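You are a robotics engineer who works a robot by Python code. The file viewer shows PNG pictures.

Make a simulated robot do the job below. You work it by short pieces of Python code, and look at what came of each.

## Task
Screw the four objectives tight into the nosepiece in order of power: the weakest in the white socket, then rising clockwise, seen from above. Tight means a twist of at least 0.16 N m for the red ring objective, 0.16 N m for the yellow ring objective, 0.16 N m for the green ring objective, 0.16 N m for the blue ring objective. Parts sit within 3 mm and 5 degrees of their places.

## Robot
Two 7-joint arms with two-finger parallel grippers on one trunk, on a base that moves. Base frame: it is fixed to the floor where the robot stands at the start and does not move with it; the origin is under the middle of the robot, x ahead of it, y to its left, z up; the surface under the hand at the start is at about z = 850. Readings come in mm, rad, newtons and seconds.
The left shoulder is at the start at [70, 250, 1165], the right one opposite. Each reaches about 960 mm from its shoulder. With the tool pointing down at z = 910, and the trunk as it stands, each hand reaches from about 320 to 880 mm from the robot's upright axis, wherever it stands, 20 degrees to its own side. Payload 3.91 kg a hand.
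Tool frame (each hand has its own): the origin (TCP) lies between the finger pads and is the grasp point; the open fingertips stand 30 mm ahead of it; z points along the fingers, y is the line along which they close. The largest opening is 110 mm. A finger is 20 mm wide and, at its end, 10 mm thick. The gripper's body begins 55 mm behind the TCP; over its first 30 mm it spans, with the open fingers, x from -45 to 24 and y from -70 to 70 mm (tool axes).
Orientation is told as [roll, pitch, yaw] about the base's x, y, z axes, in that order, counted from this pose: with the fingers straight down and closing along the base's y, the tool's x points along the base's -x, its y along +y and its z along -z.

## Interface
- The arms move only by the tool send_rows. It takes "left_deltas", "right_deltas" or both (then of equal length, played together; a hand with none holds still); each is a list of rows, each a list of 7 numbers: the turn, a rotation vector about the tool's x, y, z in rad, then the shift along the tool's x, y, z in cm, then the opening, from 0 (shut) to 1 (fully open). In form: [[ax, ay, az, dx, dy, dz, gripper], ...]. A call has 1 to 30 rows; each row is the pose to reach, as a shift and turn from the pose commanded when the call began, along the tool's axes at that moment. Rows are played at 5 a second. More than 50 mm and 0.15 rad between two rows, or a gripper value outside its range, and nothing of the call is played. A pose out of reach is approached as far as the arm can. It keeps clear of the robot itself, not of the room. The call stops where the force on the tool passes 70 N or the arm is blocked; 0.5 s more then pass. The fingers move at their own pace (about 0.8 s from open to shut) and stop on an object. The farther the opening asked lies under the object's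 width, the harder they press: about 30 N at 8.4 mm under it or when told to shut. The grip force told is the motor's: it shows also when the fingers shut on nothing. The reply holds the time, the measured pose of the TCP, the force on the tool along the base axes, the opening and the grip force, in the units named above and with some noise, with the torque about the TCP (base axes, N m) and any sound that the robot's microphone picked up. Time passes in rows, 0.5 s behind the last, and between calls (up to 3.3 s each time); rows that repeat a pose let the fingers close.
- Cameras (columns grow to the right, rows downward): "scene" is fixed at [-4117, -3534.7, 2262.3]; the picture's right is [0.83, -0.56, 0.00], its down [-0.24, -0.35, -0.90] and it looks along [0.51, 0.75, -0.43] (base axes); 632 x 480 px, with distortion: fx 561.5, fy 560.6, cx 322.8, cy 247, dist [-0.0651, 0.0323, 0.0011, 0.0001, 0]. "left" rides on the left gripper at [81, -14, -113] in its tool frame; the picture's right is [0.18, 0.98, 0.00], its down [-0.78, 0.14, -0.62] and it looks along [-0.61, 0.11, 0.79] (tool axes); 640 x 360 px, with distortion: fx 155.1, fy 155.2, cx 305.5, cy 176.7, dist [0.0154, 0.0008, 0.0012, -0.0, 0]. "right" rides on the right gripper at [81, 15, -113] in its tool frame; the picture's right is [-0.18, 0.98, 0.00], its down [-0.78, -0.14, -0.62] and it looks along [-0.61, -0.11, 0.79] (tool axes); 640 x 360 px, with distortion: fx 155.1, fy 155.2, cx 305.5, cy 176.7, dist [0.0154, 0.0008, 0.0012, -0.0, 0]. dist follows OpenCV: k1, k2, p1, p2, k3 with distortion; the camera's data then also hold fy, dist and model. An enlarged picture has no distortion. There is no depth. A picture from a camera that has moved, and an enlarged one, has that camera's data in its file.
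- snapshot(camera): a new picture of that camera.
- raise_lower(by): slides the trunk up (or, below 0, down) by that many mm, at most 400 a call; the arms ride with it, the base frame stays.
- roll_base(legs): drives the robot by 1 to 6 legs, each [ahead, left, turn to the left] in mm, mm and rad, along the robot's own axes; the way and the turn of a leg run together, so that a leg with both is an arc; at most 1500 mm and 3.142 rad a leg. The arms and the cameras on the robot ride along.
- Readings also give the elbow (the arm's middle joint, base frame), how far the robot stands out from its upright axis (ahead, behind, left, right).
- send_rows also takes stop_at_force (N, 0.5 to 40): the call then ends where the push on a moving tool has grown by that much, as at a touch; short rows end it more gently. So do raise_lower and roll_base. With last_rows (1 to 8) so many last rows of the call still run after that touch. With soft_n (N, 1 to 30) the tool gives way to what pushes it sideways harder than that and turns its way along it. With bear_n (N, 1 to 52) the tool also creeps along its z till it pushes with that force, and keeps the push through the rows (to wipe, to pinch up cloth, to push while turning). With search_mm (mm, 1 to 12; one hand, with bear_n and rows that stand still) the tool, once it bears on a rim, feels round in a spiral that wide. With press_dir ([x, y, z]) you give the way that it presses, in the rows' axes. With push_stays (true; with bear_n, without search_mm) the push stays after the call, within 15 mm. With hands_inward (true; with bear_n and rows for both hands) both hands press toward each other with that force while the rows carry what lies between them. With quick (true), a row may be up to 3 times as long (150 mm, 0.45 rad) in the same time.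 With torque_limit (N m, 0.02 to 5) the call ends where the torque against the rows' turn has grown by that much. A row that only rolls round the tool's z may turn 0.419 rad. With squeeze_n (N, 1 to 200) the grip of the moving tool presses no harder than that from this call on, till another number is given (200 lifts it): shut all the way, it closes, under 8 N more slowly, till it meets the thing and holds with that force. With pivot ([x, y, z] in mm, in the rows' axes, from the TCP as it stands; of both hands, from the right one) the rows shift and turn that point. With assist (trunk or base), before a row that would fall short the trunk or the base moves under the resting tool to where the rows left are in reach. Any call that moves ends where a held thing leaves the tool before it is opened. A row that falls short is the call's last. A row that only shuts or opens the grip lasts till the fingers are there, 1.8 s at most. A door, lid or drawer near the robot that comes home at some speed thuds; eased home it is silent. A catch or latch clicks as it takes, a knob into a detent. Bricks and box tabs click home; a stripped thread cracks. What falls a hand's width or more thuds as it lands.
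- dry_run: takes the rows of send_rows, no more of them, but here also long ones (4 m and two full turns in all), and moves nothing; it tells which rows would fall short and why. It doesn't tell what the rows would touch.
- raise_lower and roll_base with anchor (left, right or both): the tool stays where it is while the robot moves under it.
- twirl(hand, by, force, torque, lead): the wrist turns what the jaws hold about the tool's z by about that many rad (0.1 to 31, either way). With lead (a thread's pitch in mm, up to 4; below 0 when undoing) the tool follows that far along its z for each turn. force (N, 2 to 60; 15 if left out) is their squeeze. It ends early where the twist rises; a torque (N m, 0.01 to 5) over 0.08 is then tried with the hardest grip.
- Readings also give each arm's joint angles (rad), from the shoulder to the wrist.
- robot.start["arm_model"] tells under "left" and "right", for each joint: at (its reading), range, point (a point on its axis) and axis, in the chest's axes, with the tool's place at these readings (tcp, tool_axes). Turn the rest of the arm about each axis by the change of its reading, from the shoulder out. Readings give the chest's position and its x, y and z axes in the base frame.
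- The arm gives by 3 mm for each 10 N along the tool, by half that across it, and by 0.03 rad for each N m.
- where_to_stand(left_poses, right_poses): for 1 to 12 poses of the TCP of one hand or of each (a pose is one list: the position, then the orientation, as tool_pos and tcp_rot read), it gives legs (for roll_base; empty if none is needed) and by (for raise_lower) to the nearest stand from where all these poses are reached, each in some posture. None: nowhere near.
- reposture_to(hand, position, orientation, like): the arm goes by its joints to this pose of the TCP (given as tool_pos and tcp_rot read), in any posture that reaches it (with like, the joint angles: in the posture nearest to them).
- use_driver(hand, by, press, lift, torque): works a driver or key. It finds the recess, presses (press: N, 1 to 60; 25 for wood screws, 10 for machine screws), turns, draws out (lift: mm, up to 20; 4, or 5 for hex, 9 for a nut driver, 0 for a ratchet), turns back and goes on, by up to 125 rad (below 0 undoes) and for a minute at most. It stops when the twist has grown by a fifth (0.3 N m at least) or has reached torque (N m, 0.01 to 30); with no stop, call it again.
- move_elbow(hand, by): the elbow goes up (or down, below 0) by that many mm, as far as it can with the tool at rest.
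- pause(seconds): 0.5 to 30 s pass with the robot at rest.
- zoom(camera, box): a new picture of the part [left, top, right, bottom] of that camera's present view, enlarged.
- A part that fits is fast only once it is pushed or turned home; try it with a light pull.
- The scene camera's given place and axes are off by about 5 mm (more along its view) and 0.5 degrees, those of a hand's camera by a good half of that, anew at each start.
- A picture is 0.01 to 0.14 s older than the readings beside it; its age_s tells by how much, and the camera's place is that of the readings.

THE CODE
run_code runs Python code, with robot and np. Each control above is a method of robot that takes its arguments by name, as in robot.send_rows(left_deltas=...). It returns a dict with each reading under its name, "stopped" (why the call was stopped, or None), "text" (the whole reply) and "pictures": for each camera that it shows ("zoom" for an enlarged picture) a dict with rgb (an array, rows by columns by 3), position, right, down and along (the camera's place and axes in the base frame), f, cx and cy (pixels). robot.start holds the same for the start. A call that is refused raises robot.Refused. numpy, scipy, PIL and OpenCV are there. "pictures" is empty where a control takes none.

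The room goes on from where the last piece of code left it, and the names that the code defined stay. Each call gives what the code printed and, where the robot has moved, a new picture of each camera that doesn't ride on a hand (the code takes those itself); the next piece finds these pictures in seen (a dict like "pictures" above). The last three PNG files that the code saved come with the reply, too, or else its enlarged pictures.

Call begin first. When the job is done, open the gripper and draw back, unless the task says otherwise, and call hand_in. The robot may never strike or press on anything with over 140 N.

Request:
begin()

```text
The code runs in /workdir/runs/start0.
clock: 0.0
left_tool_pos: [498.1, 54.2, 1209.0]
left_tcp_rot: [0.0, 0.001, 0.0]
left_wrist_force: [-0.8, -0.1, -0.4]
left_ft_torque: [-0.02, 0.01, 0.0]
left_grip_width: 109.8
left_gripper_force: 0.0
left_joint angles: [1.744, 0.387, -1.148, 1.759, -1.3, 2.011, -1.676]
left_elbow: [440.2, 383.1, 1235.8]
right_tool_pos: [438.0, -377.4, 1224.5]
right_tcp_rot: [0.001, 0.002, 0.0]
right_wrist_force: [0.5, -0.5, -1.1]
right_ft_torque: [0.03, -0.03, -0.04]
right_grip_width: 110.1
right_gripper_force: 0.1
right_joint angles: [-0.141, 2.178, 0.494, 1.969, -0.901, 1.59, -2.538]
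right_elbow: [121.2, -573.0, 1398.4]
trunk travel left (down, up): [-600.0, 340.0]
robot x, y, heading: [0.2, -1.8, 0.005]
stands out: [543.0, 290.0, 459.0, 662.0]
chest position: [3.7, -0.5, 1164.5]
chest axes: [[1.0, 0.0, -0.0033], [0.0, 1.0, 0.0011], [0.0033, -0.0011, 1.0]]
at 0 s; pictures: scene
```

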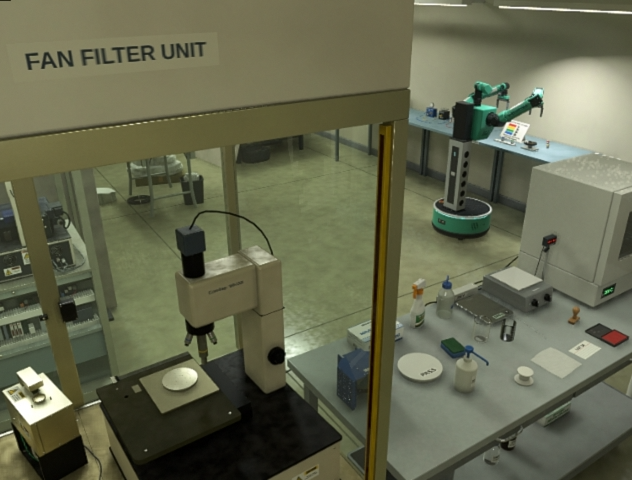

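```python
from PIL import Image
def save(p,name,scale=1):
    im=Image.fromarray(p['rgb'])
    if scale!=1: im=im.resize((int(im.width*scale),int(im.height*scale)),Image.LANCZOS)
    im.save(name)
print(robot.start.keys())
r=robot.snapshot(camera='left'); save(r['pictures']['left'],'l.png',2)
print({k:v for k,v in r['pictures']['left'].items() if k!='rgb'})
r=robot.snapshot(camera='right'); save(r['pictures']['right'],'r.png',2)
r=robot.zoom(camera='scene',box=[470,70,590,170]); save(r['pictures']['zoom'],'z.png')
print(robot.start['arm_model'])
```

```text
dict_keys(['stopped', 'text', 'clock', 'left_tool_pos', 'left_tcp_rot', 'left_wrist_force', 'left_ft_torque', 'left_grip_width', 'left_gripper_force', 'left_joint angles', 'left_elbow', 'right_tool_pos', 'right_tcp_rot', 'right_wrist_force', 'right_ft_torque', 'right_grip_width', 'right_gripper_force', 'right_joint angles', 'right_elbow', 'trunk travel left (down, up)', 'robot x, y, heading', 'stands out', 'chest position', 'chest axes', 'pictures', 'arm_model'])
{'position': array([ 417. ,   39.4, 1318.9]), 'right': array([-0.1774,  0.9841,  0.002 ]), 'down': array([0.7755, 0.1385, 0.616 ]), 'along': array([ 0.606 ,  0.1108, -0.7877]), 'f': 155.1, 'cx': 305.5, 'cy': 176.7, 'fy': 155.2, 'dist': array([ 0.0154,  0.0008,  0.0012, -0.    ,  0.    ]), 'model': 'radial', 'age_s': 0.132}
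{'left': {'at': [1.74446, 0.38729, -1.1479, 1.75877, -1.30044, 2.01027, -1.67499], 'range': [[-1.15192, 2.96706], [-0.40143, 2.56563], [-2.56563, 2.56563], [0.03491, 2.51327], [-2.86234, 2.86234], [-2.00713, 2.00713], [-3.00197, 3.00197]], 'point': [[66.2, 175.7, 0.4], [66.2, 251.3, 0.3], [175.5, 296.6, 19.8], [436.1, 385.6, 74.6], [465.9, 283.3, 130.1], [488.9, 57.0, 237.5], [489.2, 56.9, 182.5]], 'axis': [[0.0, -1.0, 0.0011], [-0.176, 0.0011, 0.9844], [-0.9115, -0.3779, -0.1625], [0.3131, -0.381, -0.87], [-0.0918, 0.8996, -0.427], [0.9946, 0.104, 0.0054], [-0.0055, 0.0012, 1.0]], 'slides': [False, False, False, False, False, False, False], 'tcp': [490.0, 56.8, 47.5], 'tool_axes': [[-1.0, 0.0, -0.0055], [0.0, 1.0, -0.0012], [0.0055, -0.0012, -1.0]]}, 'right': {'at': [-0.14172, 2.17852, 0.49428, 1.96908, -0.89972, 1.59052, -2.53771], 'range': [[-1.15192, 2.96706], [-0.40143, 2.56563], [-2.56563, 2.56563], [0.03491, 2.51327], [-2.86234, 2.86234], [-2.00713, 2.00713], [-3.00197, 3.00197]], 'point': [[66.2, -173.1, 0.7], [66.2, -248.7, 0.8], [75.6, -347.2, 68.8], [116.2, -571.4, 232.7], [222.2, -517.2, 248.0], [429.2, -374.2, 253.9], [429.5, -374.3, 198.9]], 'axis': [[0.0, -1.0, 0.0011], [-0.9904, 0.0002, 0.1379], [0.0787, -0.8203, 0.5664], [-0.3702, 0.5035, 0.7807], [0.8226, 0.5682, 0.0237], [-0.5682, 0.8229, -0.0037], [0.0054, -0.0008, -1.0]], 'slides': [False, False, False, False, False, False, False], 'tcp': [430.2, -374.4, 63.9], 'tool_axes': [[-1.0, -0.0006, -0.0054], [-0.0006, 1.0, -0.0008], [0.0054, -0.0008, -1.0]]}}
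at 0 s; pictures: l.png, r.png, z.png
```

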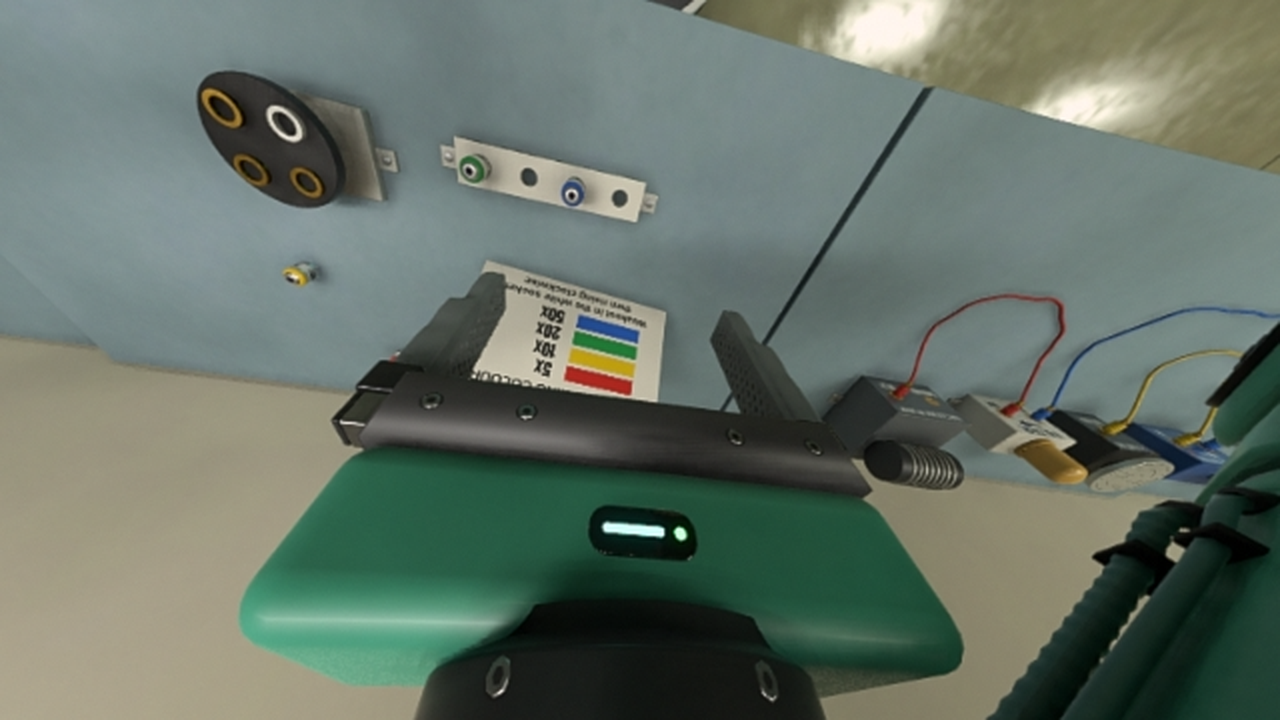

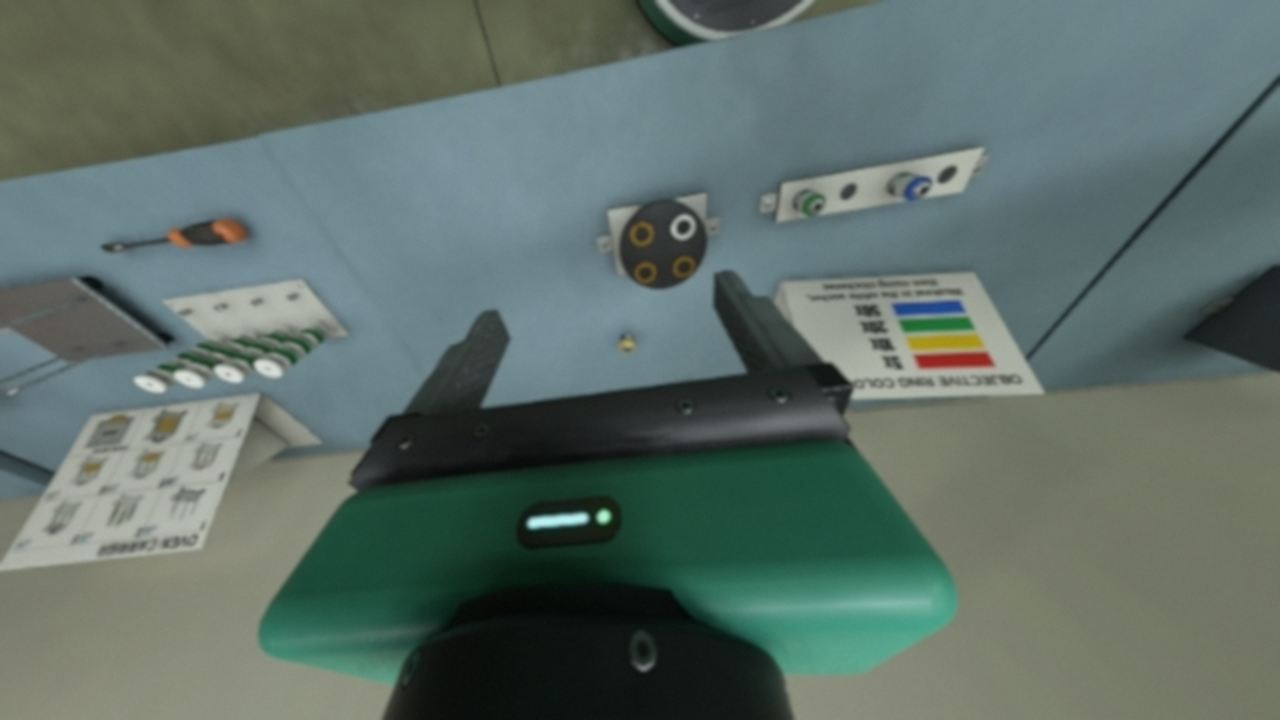

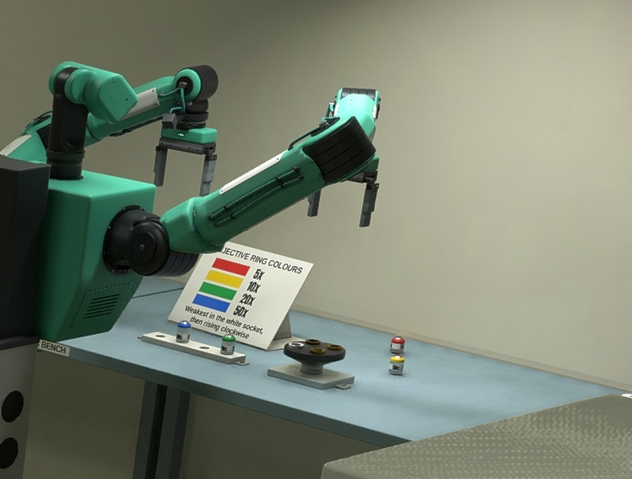

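```python
r=robot.zoom(camera='scene',box=[515,128,555,150]); save(r['pictures']['zoom'],'z1.png',1.5)
r=robot.zoom(camera='left',box=[85,20,215,160]); save(r['pictures']['zoom'],'z2.png',1.5)
print(r['pictures']['zoom']['rgb'].shape)
r=robot.zoom(camera='left',box=[210,50,340,130]); save(r['pictures']['zoom'],'z3.png',1.5)
print({k:v for k,v in r['pictures']['zoom'].items() if k!='rgb'})
```

```text
(358, 640, 3)
{'position': array([ 417. ,   39.4, 1318.9]), 'right': array([-0.1774,  0.9841,  0.002 ]), 'down': array([0.7755, 0.1385, 0.616 ]), 'along': array([ 0.606 ,  0.1108, -0.7877]), 'f': 702.2, 'cx': 456.6, 'cy': 568.7, 'age_s': 0.132}
at 0 s; pictures: z1.png, z2.png, z3.png
```

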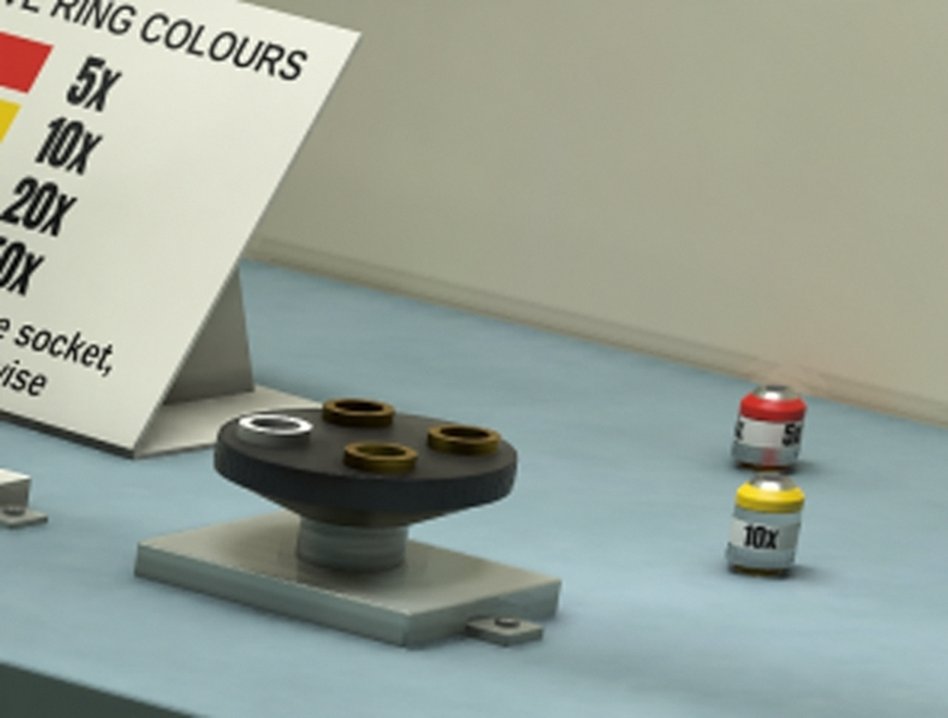

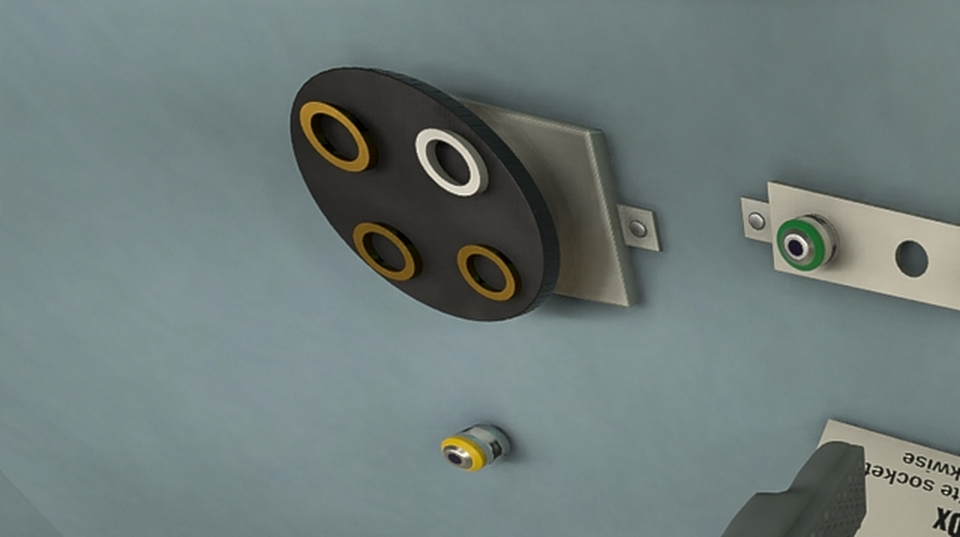

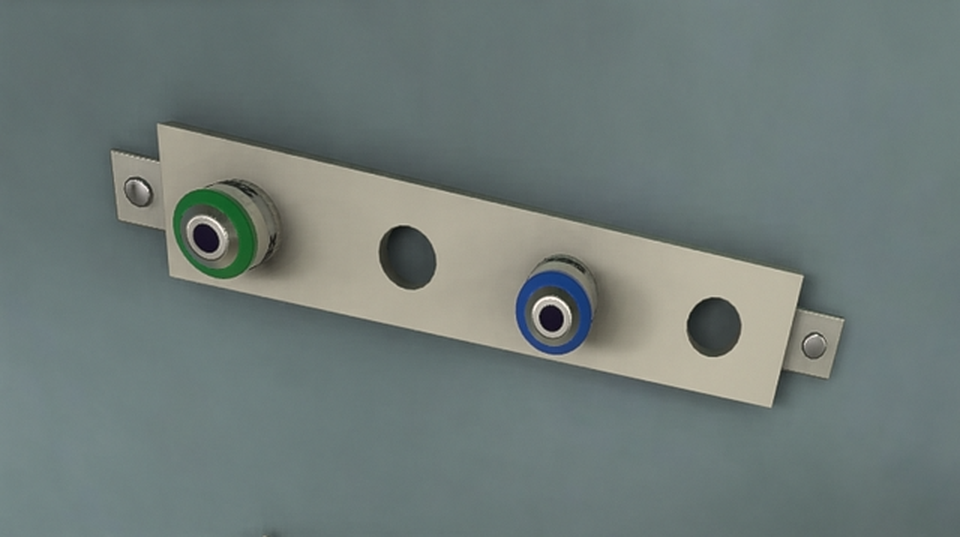

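```python
import cv2
from scipy.spatial.transform import Rotation as Rot
R0=np.diag([-1.,1,-1])
def Rof(rpy): return Rot.from_euler('xyz',rpy).as_matrix()@R0
def rpyof(R): return Rot.from_matrix(R@R0.T).as_euler('xyz')
def ray(p,u,v):
    fy=p.get('fy',p['f'])
    if 'dist' in p and p['dist'] is not None:
        K=np.array([[p['f'],0,p['cx']],[0,fy,p['cy']],[0,0,1.]])
        x,y=cv2.undistortPoints(np.array([[[u,v]]],float),K,np.array(p['dist'],float))[0,0]
    else: x,y=(u-p['cx'])/p['f'],(v-p['cy'])/fy
    d=np.array(p['right'])*x+np.array(p['down'])*y+np.array(p['along'])
    return np.array(p['position'],float),d/np.linalg.norm(d)
def onz(p,u,v,z):
    o,d=ray(p,u,v); return o+d*(z-o[2])/d[2]
def tri(rays):
    A=np.zeros((3,3));b=np.zeros(3)
    for o,d in rays:
        M=np.eye(3)-np.outer(d,d);A+=M;b+=M@o
    X=np.linalg.solve(A,b)
    return X,[round(float(np.linalg.norm(np.cross(X-o,d))),2) for o,d in rays]
def proj(p,X):
    X=np.atleast_2d(X)-np.array(p['position'])
    c=np.stack([X@p['right'],X@p['down'],X@p['along']],1)
    x=c[:,0]/c[:,2];y=c[:,1]/c[:,2]
    if 'dist' in p and p['dist'] is not None:
        k1,k2,p1,p2,k3=p['dist'];r2=x*x+y*y;g=1+k1*r2+k2*r2**2+k3*r2**3
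        x,y=x*g+2*p1*x*y+p2*(r2+2*x*x),y*g+p1*(r2+2*y*y)+2*p2*x*y
    return np.stack([p['f']*x+p['cx'],p.get('fy',p['f'])*y+p['cy']],1)
np.set_printoptions(precision=3,suppress=True,linewidth=160)
L=robot.snapshot(camera='left')['pictures']['left'];Rr=robot.snapshot(camera='right')['pictures']['right']
pts={'white':((285,123),(683,227)),'s_nr':((221,107),(641,234)),'s_fr':((251,170),(645,272)),'s_fl':((306,182),(684,267)),'green':((469,169),(815,204)),'blue':((572,195),(923,188)),'yellow':((293,275),(627,344))}
for k,(a,b) in pts.items():
    print(k,*tri([ray(L,a[0]/2-.25,a[1]/2-.25),ray(Rr,b[0]/2-.25,b[1]/2-.25)]))
Z=robot.zoom(camera='scene',box=[515,128,555,150])['pictures']['zoom']
print(Z['rgb'].shape)
for k,(u,v) in {'red':(773,388),'yel':(772,478),'white':(275,425)}.items():
    print(k,onz(Z,u/1.5,v/1.5,890))
```

```text
white [ 491.072 -290.635  910.775] [0.3, 0.3]
s_nr [ 489.691 -346.199  910.657] [0.63, 0.63]
s_fr [ 544.497 -346.982  910.341] [0.12, 0.12]
s_fl [ 545.665 -291.575  912.522] [0.51, 0.51]
green [ 500.65  -115.993  891.705] [0.74, 0.74]
blue [504.57    7.202 898.51 ] [1.07, 1.07]
yellow [ 695.689 -394.325  872.128] [0.46, 0.46]
(479, 632, 3)
red [ 725.551 -337.459  890.   ]
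yel [ 595.991 -429.861  890.   ]
white [ 496.764 -257.225  890.   ]
at 0 s; pictures: 010_zoom.png
```

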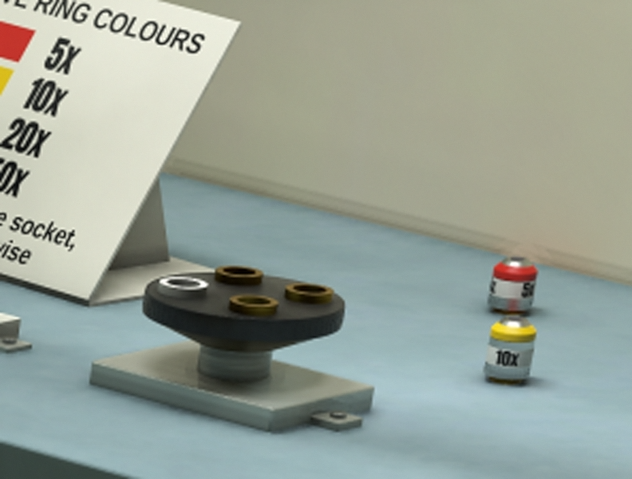

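```python
S={'last':robot.start}
def st(r):
    if 'right_tool_pos' in r: S['last']=r
    return r
def pose(h,r=None):
    r=r or S['last']; return np.array(r[h+'_tool_pos'],float),Rof(r[h+'_tcp_rot'])
def brief(r,h):
    print('t',r.get('clock'),'stop',r.get('stopped'),'| pos',np.array(r[h+'_tool_pos']),'rot',np.array(r[h+'_tcp_rot']),'F',np.array(r[h+'_wrist_force']),'T',np.array(r[h+'_ft_torque']),'w',r[h+'_grip_width'],'gf',r[h+'_gripper_force'])
G={'left':1.0,'right':1.0}
def mkrows(h,pos,rpy,step=30,astep=0.12,g=None,hold=1):
    p,R=pose(h)
    pos=p if pos is None else np.array(pos,float)
    Rt=R if rpy is None else (Rof(rpy) if np.shape(rpy)==(3,) else rpy)
    d=R.T@(pos-p); rv=Rot.from_matrix(R.T@Rt).as_rotvec()
    n=int(max(1,np.ceil(np.linalg.norm(d)/step),np.ceil(np.linalg.norm(rv)/astep)))
    if g is None: g=G[h]
    rows=[list(rv*i/n)+list(d*i/n/10)+[g] for i in range(1,n+1)]
    rows+= [rows[-1]]*hold
    return [[float(x) for x in r] for r in rows]
def move(h,pos=None,rpy=None,step=30,astep=0.12,g=None,hold=1,quiet=False,**kw):
    rows=mkrows(h,pos,rpy,step,astep,g,hold)
    if g is not None: G[h]=g
    assert len(rows)<=30,len(rows)
    r=st(robot.send_rows(**{h+'_deltas':rows},**kw))
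    if not quiet: brief(r,h)
    return r
def dry(h,pos,rpy):
    r=robot.dry_run(**{h+'_deltas':mkrows(h,pos,rpy)}); print(r['text'])
r=move('right',[640,-350,1100],[0,0,0])
print(r['text'])
print(r['pictures'].keys())
P=robot.snapshot(camera='right')['pictures']['right']; save(P,'r.png',2)
```

```text
t 3.1 stop None | pos [ 639.6 -346.5 1101.3] rot [0.001 0.002 0.002] F [ 0.1 -0.9 -0.2] T [ 0.   -0.01 -0.01] w 110.1 gf 0.1
clock: 3.1
left_tool_pos: [498.0, 54.6, 1209.1]
left_tcp_rot: [0.0, 0.001, 0.0]
left_wrist_force: [0.8, 0.1, 0.2]
left_ft_torque: [0.0, -0.02, -0.01]
left_grip_width: 109.8
left_gripper_force: 0.1
left_joint angles: [1.745, 0.387, -1.147, 1.761, -1.299, 2.011, -1.672]
left_elbow: [440.6, 384.2, 1238.3]
right_tool_pos: [639.6, -346.5, 1101.3]
right_tcp_rot: [0.001, 0.002, 0.002]
right_wrist_force: [0.1, -0.9, -0.2]
right_ft_torque: [0.0, -0.01, -0.01]
right_grip_width: 110.1
right_gripper_force: 0.1
right_joint angles: [-0.81, 2.429, 0.707, 1.515, -0.988, 1.337, -2.656]
right_elbow: [305.5, -501.6, 1369.0]
right joints allow a turn about the tool's z of: [5.76, -0.349]
trunk travel left (down, up): [-600.0, 340.0]
robot x, y, heading: [0.2, -1.8, 0.005]
stands out: [692.0, 290.0, 459.0, 589.0]
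chest position: [5.2, -1.3, 1165.3]
chest axes: [[1.0, 0.0, -0.0041], [0.0, 1.0, 0.0008], [0.0041, -0.0008, 1.0]]
dict_keys([])
at 3 s; pictures: scene, r.png
```

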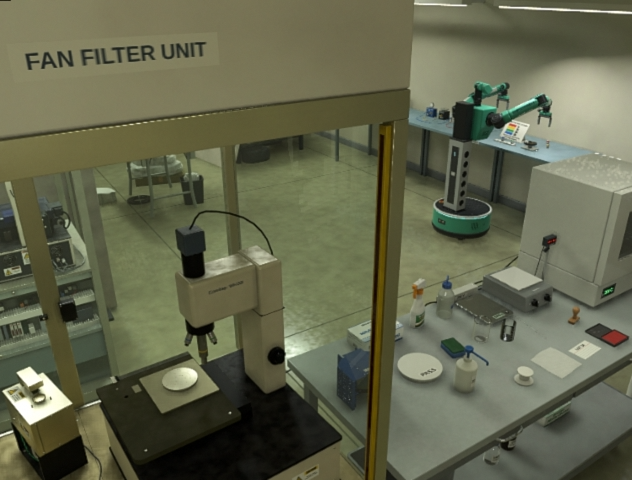

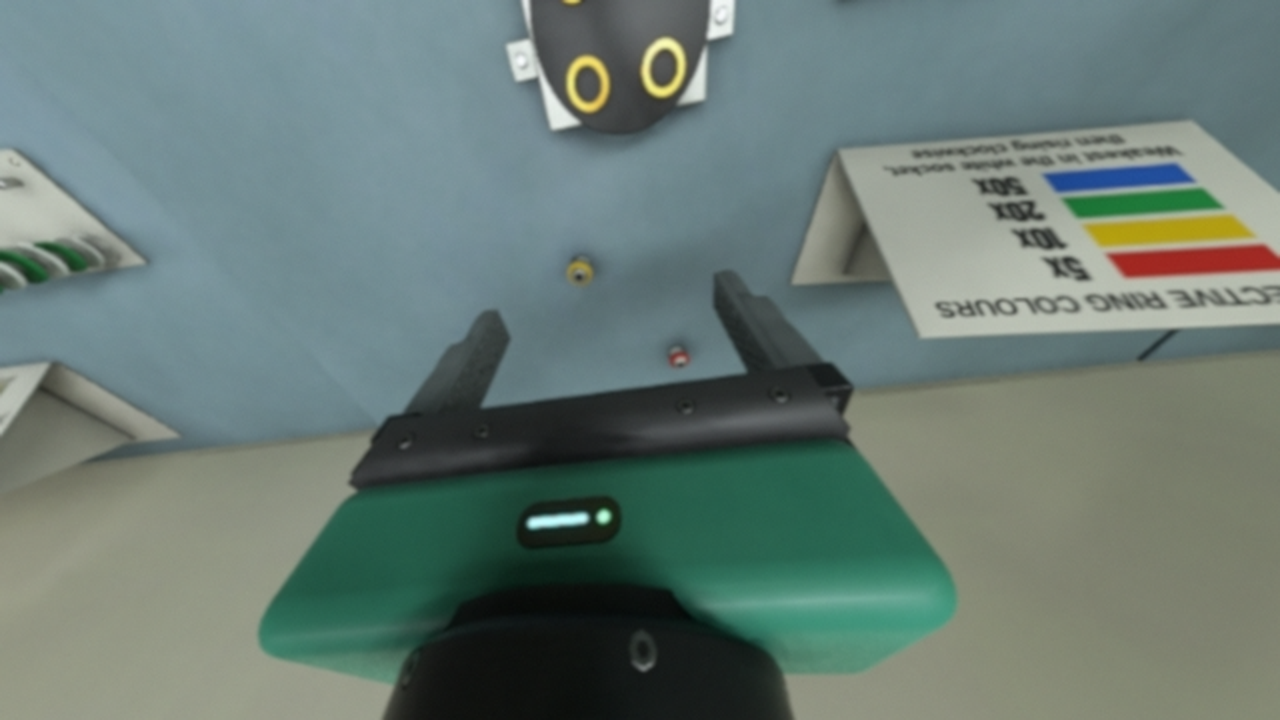

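```python
r=robot.zoom(camera='right',box=[260,110,380,200]); Z1=r['pictures']['zoom']; save(Z1,'z1.png',1.5)
r=robot.zoom(camera='right',box=[245,0,375,75]); Z2=r['pictures']['zoom']; save(Z2,'z2.png',1.5)
print(onz(P,580/2,273/2,890),onz(P,679/2,360/2,890))
```

```text
[ 690.554 -391.391  890.   ] [ 834.864 -289.573  890.   ]
at 3 s; pictures: z1.png, z2.png
```

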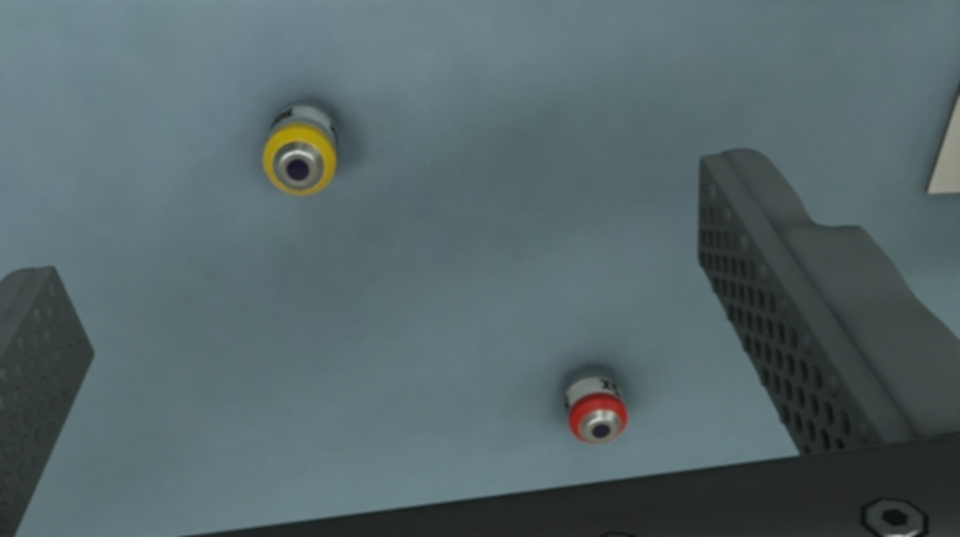

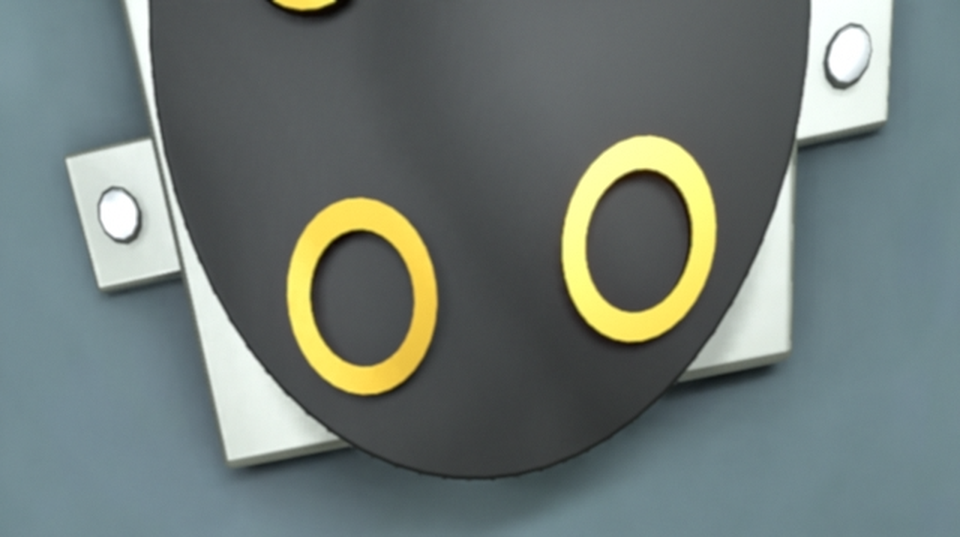

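```python
print('card front-right foot',onz(P,842/2,150/2,850),'front-left',onz(P,1193/2,121/2,850),'rear right',onz(P,792/2,284/2,850))
print('card top right',tri([ray(P,920/2,337/2),ray(Rr,838/2,398/2)]), tri([ray(L,665/2,312/2),ray(Rr,973/2,272/2),ray(P,1193/2,121/2)]))
def zoomat(cam,X,w=107,P0=None):
    P0=P0 or robot.snapshot(camera=cam)['pictures'][cam]
    u,v=proj(P0,X)[0]
    h=w*9/16
    l=min(max(u-w/2,0),640-w);t=min(max(v-h/2,0),360-h)
    r=robot.zoom(camera=cam,box=[int(round(l)),int(round(t)),int(round(l+w)),int(round(t+h))])
    z=r['pictures']['zoom']
    return z
SK={'W':np.array([491.,-290.6,911]),'FL':np.array([545.7,-291.6,911]),'FR':np.array([544.5,-347,911]),'NR':np.array([489.7,-346.2,911])}
r=move('right',[520,-320,1020],[0,0,0],hold=2)
r=move('right',[520,-320,1020],[0,0,0],hold=2)
rr=robot.snapshot(camera='right');print(rr.keys())
P=rr['pictures']['right']; save(P,'r.png',2)
z=zoomat('right',[518,-319,911],160);save(z,'z1.png',1.5)
```

```text
card front-right foot [ 630.204 -115.783  850.   ] front-left [669.109 183.141 850.   ] rear right [ 769.573 -138.199  850.   ]
card top right (array([784.921, -67.564, 972.868]), [7.93, 7.93]) (array([669.622, 180.562, 850.946]), [1.2, 1.53, 1.2])
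t 4.6 stop None | pos [ 519.6 -320.9 1021.5] rot [ 0.003 -0.002  0.   ] F [ 0.4 -0.4  0.4] T [-0.02  0.    0.01] w 110.1 gf 0.1
t 5.4 stop None | pos [ 520.3 -320.9 1019.9] rot [0.003 0.    0.   ] F [ 0.2 -1.1  0.2] T [ 0.02  0.   -0.02] w 110.1 gf 0.1
dict_keys(['stopped', 'text', 'taken', 'pictures'])
at 5 s; pictures: scene, r.png, z1.png
```

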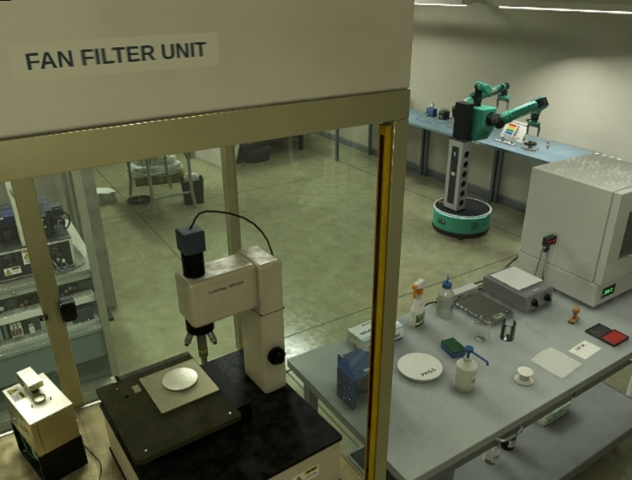

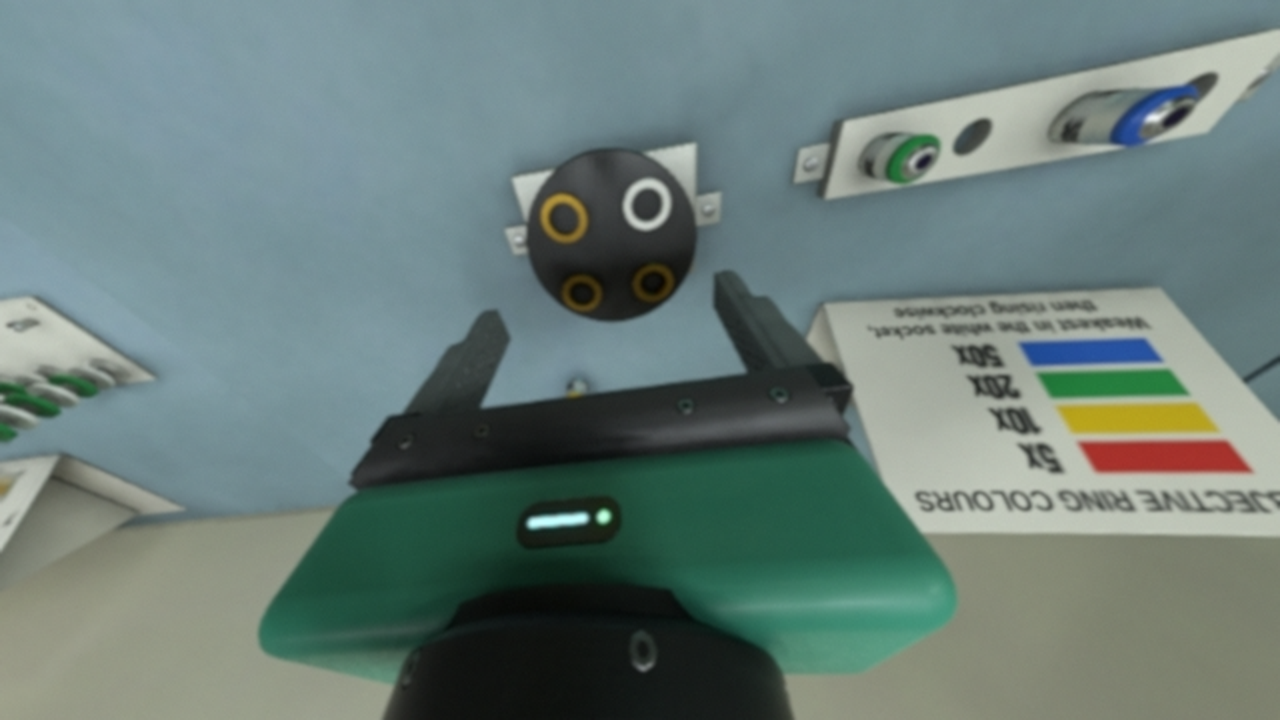

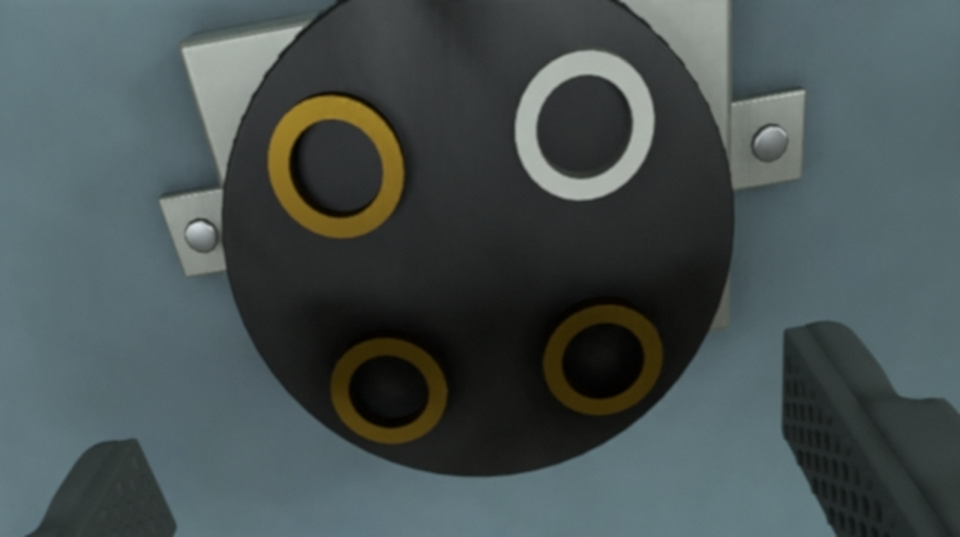

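```python
OB={'green':np.array([500.6,-116,892]),'blue':np.array([504.6,7.2,898.5]),'yellow':np.array([690.,-391,890]),'red':np.array([835.,-290,890])}
VIEWS=[]
def grab(h,feats,tag=''):
    P0=robot.snapshot(camera=h)['pictures'][h]
    V={'h':h,'P':P0,'pose':pose(h),'z':{},'tag':tag}
    for k,X in feats.items():
        d=np.array(X)-P0['position']
        if d@P0['along']<30: continue
        u,v=proj(P0,X)[0]
        if 15<u<625 and 10<v<350: V['z'][k]=zoomat(h,X,107,P0)
    VIEWS.append(V); return V
def settle(h,t=0.5):
    return st(robot.pause(seconds=t))
allf={**SK,**OB}
settle('right');grab('right',allf)
for pos,yaw in [([560,-300,1000],0),([520,-320,1000],-0.8),([520,-320,1000],-1.57),([520,-320,1000],-2.35),([520,-320,1000],-3.1),([480,-340,1030],-3.1),([520,-320,1000],-3.9)]:
    r=move('right',pos,[0,0,yaw],hold=3)
    if r['stopped']: break
    settle('right'); V=grab('right',allf); print(V['z'].keys())
ims=[np.hstack([cv2.resize(V['z'][k]['rgb'],(320,180)) if k in V['z'] else np.zeros((180,320,3),np.uint8) for k in SK]) for V in VIEWS]
Image.fromarray(np.vstack(ims)).save('m.png')
```

```text
t 7.5 stop None | pos [ 557.2 -300.1  996.3] rot [-0.008 -0.003 -0.001] F [ 0.   0.5 -0.4] T [ 0.   -0.02  0.02] w 110.1 gf 0.0
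dict_keys(['W', 'FL', 'FR', 'NR', 'green', 'yellow', 'red'])
t 10.0 stop None | pos [ 522.2 -320.8 1003.3] rot [ 0.     0.001 -0.802] F [-0.1  0.4 -0.1] T [0. 0. 0.] w 110.1 gf 0.1
dict_keys(['W', 'FL', 'FR', 'NR', 'yellow', 'red'])
t 12.6 stop None | pos [ 520.3 -318.7  999.3] rot [-0.003  0.004 -1.57 ] F [ 0.2  0.  -0.2] T [ 0.01 -0.07  0.  ] w 110.1 gf 0.1
dict_keys(['W', 'FL', 'FR', 'NR', 'yellow', 'red'])
t 15.2 stop None | pos [ 519.5 -320.2  999.2] rot [ 0.007  0.001 -2.347] F [ 0.3 -0.4  0.3] T [ 0.02  0.03 -0.03] w 110.1 gf 0.0
dict_keys(['W', 'FL', 'FR', 'NR', 'green', 'yellow'])
t 17.8 stop None | pos [ 521.  -321.7 1000.5] rot [-0.003 -0.003 -3.103] F [ 0.3  0.6 -0.1] T [-0.01  0.01 -0.01] w 110.1 gf 0.0
dict_keys(['W', 'FL', 'FR', 'NR', 'green', 'blue'])
t 19.6 stop None | pos [ 480.7 -339.7 1030.6] rot [ 0.    -0.004 -3.102] F [ 0.1 -0.3 -0.3] T [-0.01 -0.02  0.05] w 110.1 gf 0.0
dict_keys(['W', 'FL', 'FR', 'NR', 'green', 'blue'])
t 22.2 stop None | pos [ 518.6 -320.5 1000.8] rot [0.003 0.001 2.39 ] F [-0.1  0.3 -0.1] T [-0.02  0.01 -0.01] w 110.1 gf 0.0
dict_keys(['W', 'FL', 'FR', 'NR', 'green', 'blue'])
at 23 s; pictures: scene, m.png
```

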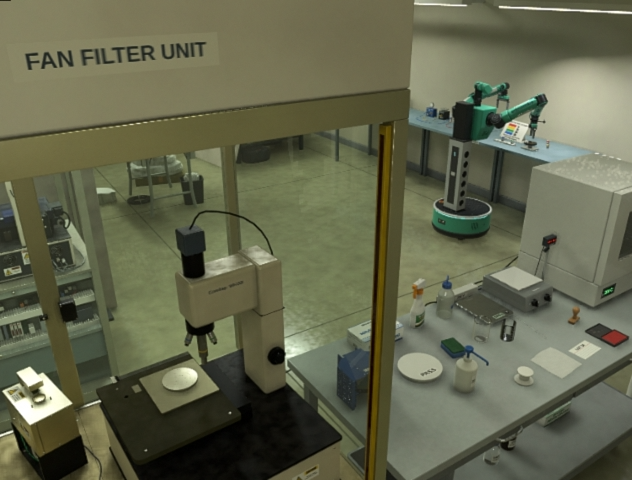

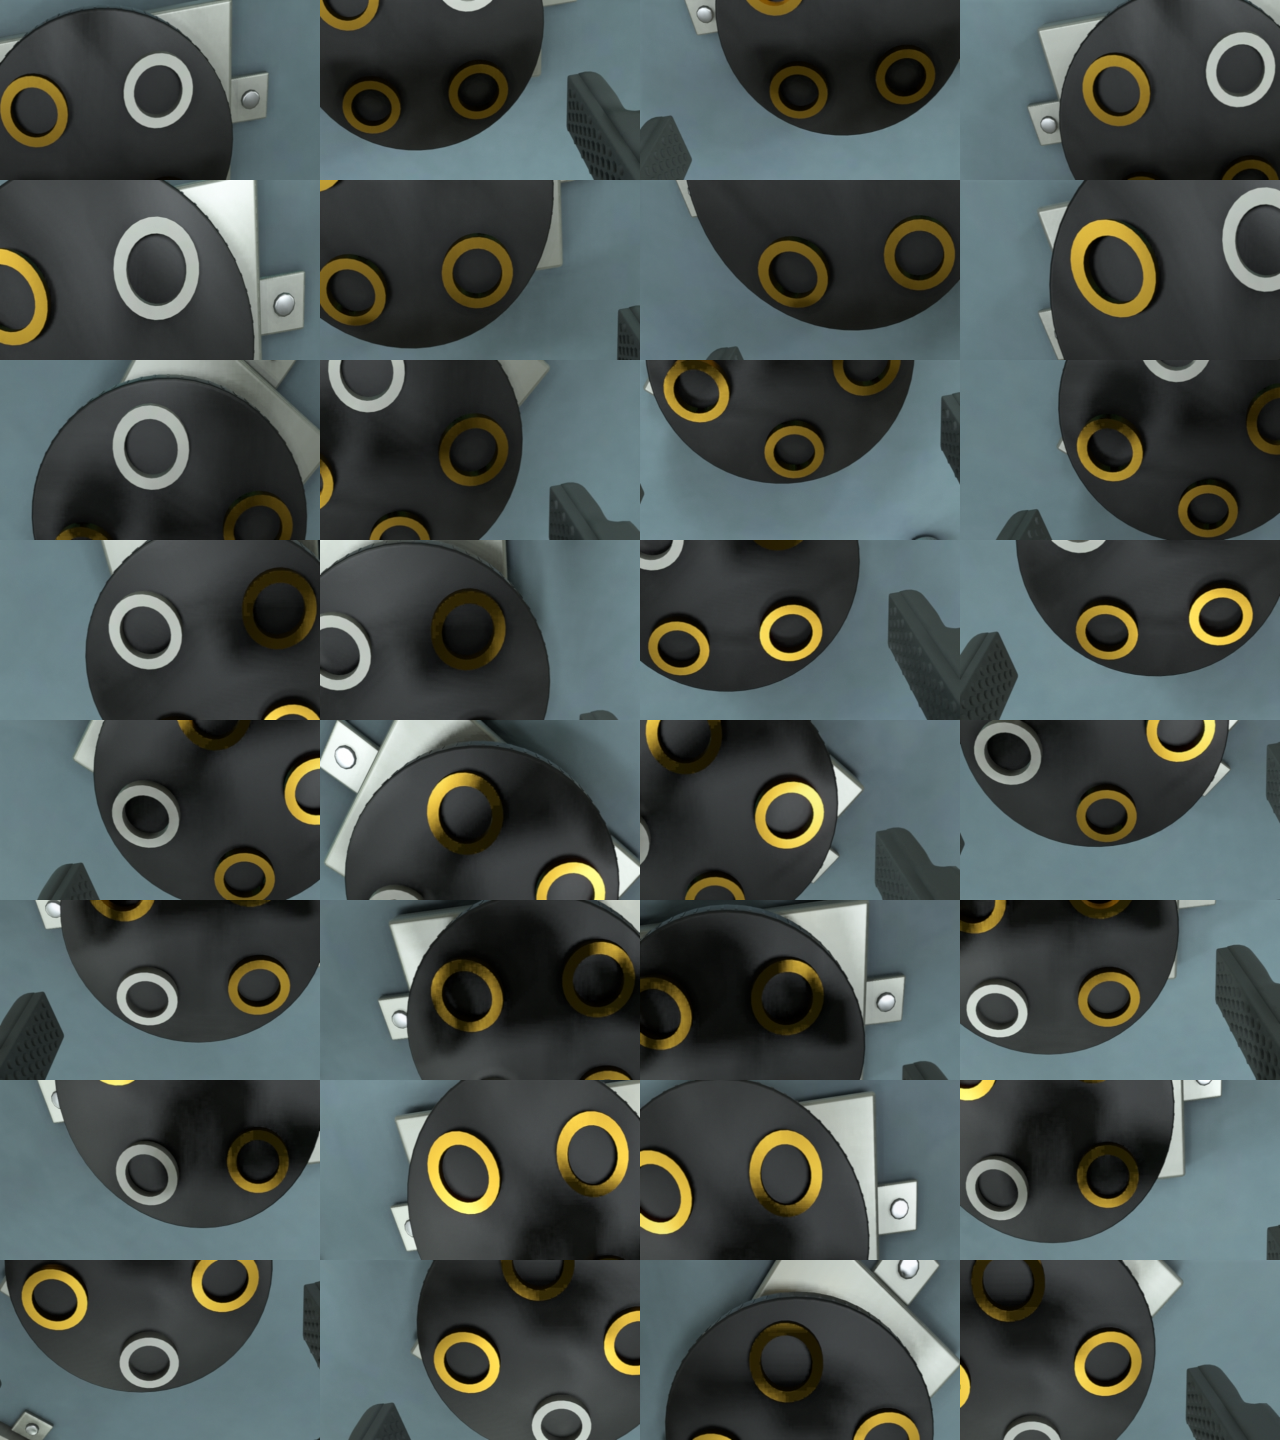

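```python
from scipy.ndimage import map_coordinates, gaussian_filter
from scipy.optimize import least_squares
def onz_many(p,uv,z):
    x=(uv[:,0]-p['cx'])/p['f'];y=(uv[:,1]-p['cy'])/p.get('fy',p['f'])
    d=np.outer(x,p['right'])+np.outer(y,p['down'])+p['along']
    o=np.array(p['position']);return o+d*((z-o[2])/d[:,2])[:,None]
def ringedges(p,C,white,rin=10.3,rout=15.3,win=2.2):
    im=p['rgb'].astype(float)
    ch=im.mean(2) if white else (im[...,0]+im[...,1])/2-im[...,2]
    ch=gaussian_filter(ch,0.8)
    C=np.array(C,float); th=np.linspace(0,2*np.pi,72,endpoint=False)
    # coarse search
    best=None
    def samp(X): 
        uv=proj(p,X); return map_coordinates(ch,[uv[:,1],uv[:,0]],order=1,mode='nearest')
    U=np.stack([np.cos(th),np.sin(th),0*th],1)
    for dx in np.arange(-7,7.1,.5):
        for dy in np.arange(-7,7.1,.5):
            c=C+[dx,dy,0]
            s=np.sqrt(np.clip(samp(c+U*(rin+1)),0,None)).mean()+np.sqrt(np.clip(samp(c+U*(rout-1)),0,None)).mean()
            if best is None or s>best[0]: best=(s,c)
    c=best[1]; out={}
    for name,r0,sg in (('in',rin,1),('out',rout,-1)):
        pts=[]
        for u in U:
            rs=np.arange(r0-win,r0+win,0.05); v=samp(c+np.outer(rs,u))
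            g=sg*np.gradient(gaussian_filter(v,2)); i=np.argmax(g)
            if 3<i<len(rs)-4 and abs(v[-1]-v[0])>12: pts.append(c+u*rs[i])
        out[name]=proj(p,np.array(pts)) if len(pts)>10 else None
    return out,c
def fitcirc(X):
    f=lambda q:np.hypot(X[:,0]-q[0],X[:,1]-q[1])-q[2]
    s=least_squares(f,[*X[:,:2].mean(0),12],loss='soft_l1',f_scale=.15); return s.x,np.std(f(s.x))
OBS=[]
for i,V in enumerate(VIEWS):
    for k in SK:
        p=V['z'][k]; e,c=ringedges(p,SK[k],k=='W')
        s=f'{i} {k:3}'
        for n in e:
            if e[n] is not None:
                q,sd=fitcirc(onz_many(p,e[n],911)); s+=f'  {n} {q} sd {sd:.2f} n {len(e[n])}'
                OBS.append((i,k,n,e[n]))
        print(s)
```

```text
0 W    in [ 491.464 -291.337   10.635] sd 0.02 n 72  out [ 491.475 -291.329   15.207] sd 0.03 n 72
0 FL   in [ 547.655 -292.523   10.569] sd 0.03 n 72  out [ 547.645 -292.526   15.24 ] sd 0.04 n 72
0 FR   in [ 546.359 -348.75    10.539] sd 0.03 n 72  out [ 546.374 -348.75    15.233] sd 0.04 n 72
0 NR   in [ 490.117 -347.409   10.592] sd 0.03 n 72  out [ 490.114 -347.418   15.196] sd 0.03 n 72
1 W    in [ 491.071 -292.415   10.722] sd 0.02 n 72  out [ 491.084 -292.426   15.28 ] sd 0.03 n 72
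1 FL   in [ 547.651 -293.712   10.693] sd 0.03 n 72  out [ 547.656 -293.706   15.322] sd 0.04 n 72
1 FR   in [ 546.398 -350.295   10.676] sd 0.03 n 72  out [ 546.398 -350.298   15.336] sd 0.04 n 72
1 NR   in [ 489.793 -348.962   10.693] sd 0.02 n 72  out [ 489.804 -348.976   15.319] sd 0.04 n 72
2 W    in [ 487.887 -292.382   10.669] sd 0.02 n 72  out [ 487.888 -292.395   15.217] sd 0.03 n 72
2 FL   in [ 544.168 -293.632   10.668] sd 0.04 n 72  out [ 544.183 -293.677   15.194] sd 0.04 n 72
2 FR   in [ 542.915 -350.018   10.571] sd 0.04 n 72  out [ 542.891 -350.059   15.312] sd 0.04 n 72
2 NR   in [ 486.54  -348.656   10.601] sd 0.05 n 72  out [ 486.584 -348.799   15.266] sd 0.05 n 72
3 W    in [ 484.432 -290.485   10.71 ] sd 0.03 n 72  out [ 484.433 -290.503   15.306] sd 0.03 n 72
3 FL   in [ 541.025 -291.715   10.763] sd 0.05 n 72  out [ 541.053 -291.736   15.246] sd 0.10 n 72
3 FR   in [ 539.723 -348.363   10.572] sd 0.03 n 72  out [ 539.704 -348.404   15.433] sd 0.03 n 72
3 NR   in [ 483.108 -347.076   10.595] sd 0.03 n 72  out [ 483.127 -347.101   15.411] sd 0.04 n 72
4 W    in [ 483.716 -286.588   10.68 ] sd 0.03 n 72  out [ 483.728 -286.576   15.333] sd 0.04 n 72
4 FL   in [ 540.455 -287.985   10.724] sd 0.13 n 72  out [ 540.46  -287.868   15.233] sd 0.04 n 72
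4 FR   in [ 539.09  -344.469   10.624] sd 0.04 n 72  out [ 539.078 -344.516   15.347] sd 0.03 n 72
4 NR   in [ 482.455 -343.133   10.615] sd 0.04 n 72  out [ 482.466 -343.162   15.37 ] sd 0.04 n 72
5 W    in [ 486.512 -283.373   10.658] sd 0.03 n 72  out [ 486.491 -283.372   15.345] sd 0.03 n 72
5 FL   in [ 543.132 -284.751   10.653] sd 0.05 n 72  out [ 543.103 -284.747   15.286] sd 0.06 n 72
5 FR   in [ 541.885 -341.181   10.734] sd 0.08 n 72  out [ 541.865 -341.259   15.255] sd 0.05 n 72
5 NR   in [ 485.346 -339.901   10.617] sd 0.03 n 72  out [ 485.292 -339.93    15.347] sd 0.04 n 72
6 W    in [ 488.769 -282.909   10.586] sd 0.03 n 72  out [ 488.74  -282.911   15.193] sd 0.03 n 72
6 FL   in [ 544.878 -284.313   10.535] sd 0.02 n 72  out [ 544.842 -284.305   15.224] sd 0.04 n 72
6 FR   in [ 543.612 -340.32    10.549] sd 0.03 n 72  out [ 543.658 -340.371   15.12 ] sd 0.06 n 72
6 NR   in [ 487.564 -339.078   10.558] sd 0.05 n 72  out [ 487.444 -339.01    15.186] sd 0.05 n 72
7 W    in [ 490.559 -281.403   10.623] sd 0.09 n 61  out [ 490.517 -281.361   15.346] sd 0.06 n 55
7 FL   in [ 547.144 -282.781   10.564] sd 0.05 n 72  out [ 547.093 -282.737   15.366] sd 0.04 n 72
7 FR   in [ 545.876 -339.298   10.778] sd 0.07 n 72  out [ 545.813 -339.195   15.265] sd 0.08 n 72
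7 NR   in [ 489.302 -337.925   10.605] sd 0.03 n 72  out [ 489.266 -337.888   15.37 ] sd 0.04 n 72
at 23 s; pictures: none, as the robot has not moved
```

```python
def corr(p,c):
    Rc=np.stack([p['right'],p['down'],p['along']],1).astype(float)
    U,_,Vt=np.linalg.svd(Rc);Rc=U@Vt
    R2=Rc@Rot.from_rotvec(c[:3]).as_matrix()
    q=dict(p);q['position']=np.array(p['position'])+Rc@c[3:6];q['right'],q['down'],q['along']=R2[:,0],R2[:,1],R2[:,2]
    return q
keys=list(SK)
def res(x,detail=False):
    c=x[:6];z=x[6];out=[]
    for i,k,n,uv in OBS:
        p=corr(VIEWS[i]['z'][k],c);X=onz_many(p,uv,z);j=keys.index(k)
        C=x[9+2*j:11+2*j]
        out.append((np.hypot(X[:,0]-C[0],X[:,1]-C[1])-x[7 if n=='in' else 8])/np.sqrt(len(uv))*3)
    out.append(c[:3]/0.005*.5);out.append(c[3:]/3*.5)
    return np.concatenate(out)
x0=np.r_[np.zeros(6),911,10.6,15.3,np.concatenate([SK[k][:2] for k in keys])]
s=least_squares(res,x0,x_scale=np.r_[[.005]*3,[1]*14]);x=s.x;print(x[:3]*57.3,x[3:])
CAL={'right':x[:6].copy()}
cov=np.linalg.inv(s.jac.T@s.jac);print(np.sqrt(np.diag(cov))*0.5)
for i in range(len(VIEWS)):
    e=[]
    for (ii,k,n,uv) in OBS:
        if ii==i:
            q,sd=fitcirc(onz_many(corr(VIEWS[i]['z'][k],x[:6]),uv,x[6]));j=keys.index(k);e.append(q-[*x[9+2*j:11+2*j],x[7 if n=='in' else 8]])
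    print(i,np.mean(e,0),np.std(e,0))
for V in VIEWS:
    p,R=V['pose'];print(R.T@(V['P']['position']-p), R.T@V['P']['along'])
```

```text
[-0.734 -0.074 -0.359] [   4.324   -4.641    1.144  916.035   10.259   14.749  490.195 -288.62   544.687 -289.67   543.775 -344.1    489.257 -343.05 ]
[0.002 0.002 0.001 0.453 1.711 2.14  2.746 0.034 0.038 0.091 0.089 0.082 0.083 0.082 0.083 0.087 0.085]
0 [-0.423  0.393 -0.024] [0.035 0.132 0.038]
1 [ 0.363  0.039 -0.004] [0.048 0.086 0.052]
2 [-0.244  0.117 -0.026] [0.159 0.052 0.063]
3 [-0.344 -0.223  0.038] [0.102 0.186 0.09 ]
4 [-0.245 -0.385  0.031] [0.18  0.09  0.068]
5 [ 0.376 -0.512  0.033] [0.152 0.08  0.06 ]
6 [ 0.192 -0.064 -0.056] [0.099 0.147 0.055]
7 [0.343 0.681 0.035] [0.086 0.134 0.071]
[  81.9     14.139 -112.858] [-0.606 -0.108  0.788]
[  80.073   14.606 -114.261] [-0.606 -0.11   0.788]
[  81.348   14.263 -112.123] [-0.605 -0.11   0.789]
[  80.742   13.824 -113.22 ] [-0.606 -0.111  0.788]
[  80.239   15.46  -113.214] [-0.605 -0.11   0.788]
[  80.714   15.399 -113.189] [-0.606 -0.109  0.788]
[  79.799   15.489 -112.82 ] [-0.606 -0.108  0.788]
[  80.638   14.05  -113.178] [-0.605 -0.108  0.789]
at 23 s; pictures: none, as the robot has not moved
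```

```python
for j,k in enumerate(keys): SK[k]=np.r_[x[9+2*j:11+2*j],x[6]]
allf={**SK,**OB}
r=move('right',[520,-320,1030],[0,0,-1.8],hold=1,astep=.14)
r=move('right',[690,-390,1000],[0,0,-1.57],hold=3);settle('right');grab('right',allf)
r=move('right',[690,-390,980],[0,0,0],hold=3);settle('right');grab('right',allf)
dry('right',[835,-290,880],[0,0,0])
r=move('right',[835,-290,980],[0,0,0],hold=3);settle('right');V=grab('right',allf)
save(V['P'],'r.png',2)
ims=[np.hstack([V['z'][k]['rgb'][:358] if k in V['z'] else np.zeros((358,640,3),np.uint8) for k in ['yellow','red']]) for V in VIEWS[-3:]]
Image.fromarray(np.vstack(ims)).save('m.png')
```

```text
t 26.1 stop None | pos [ 518.7 -319.3 1030.7] rot [ 0.006 -0.005 -1.801] F [ 0.4  0.1 -0.2] T [-0.01  0.   -0.01] w 110.1 gf 0.0
t 28.4 stop None | pos [ 688.6 -390.5  996.1] rot [ 0.     0.002 -1.577] F [-0.1  0.6  0.4] T [ 0.01  0.   -0.04] w 110.1 gf 0.0
t 32.3 stop None | pos [ 693.5 -391.2  980.4] rot [0.005 0.004 0.002] F [-0.1  0.4  0.3] T [ 0.02  0.02 -0.04] w 110.1 gf 0.2
right hand would fall short: row 2, 3, 4, 5, 6, 7, 8 (row 2: joint 1, 2 at its end (1 is at the shoulder); short by 13.0 mm and 0.0 rad; another posture of the arm reaches the last pose; with assist the robot looks for a place from which the rows are in reach)
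t 33.8 stop None | pos [ 729.6 -363.7  981.5] rot [ 0.005 -0.001  0.005] F [ 0.8 -0.2 -0.2] T [-0.03 -0.02  0.02] w 110.1 gf 0.1
at 34 s; pictures: scene, r.png, m.png
```

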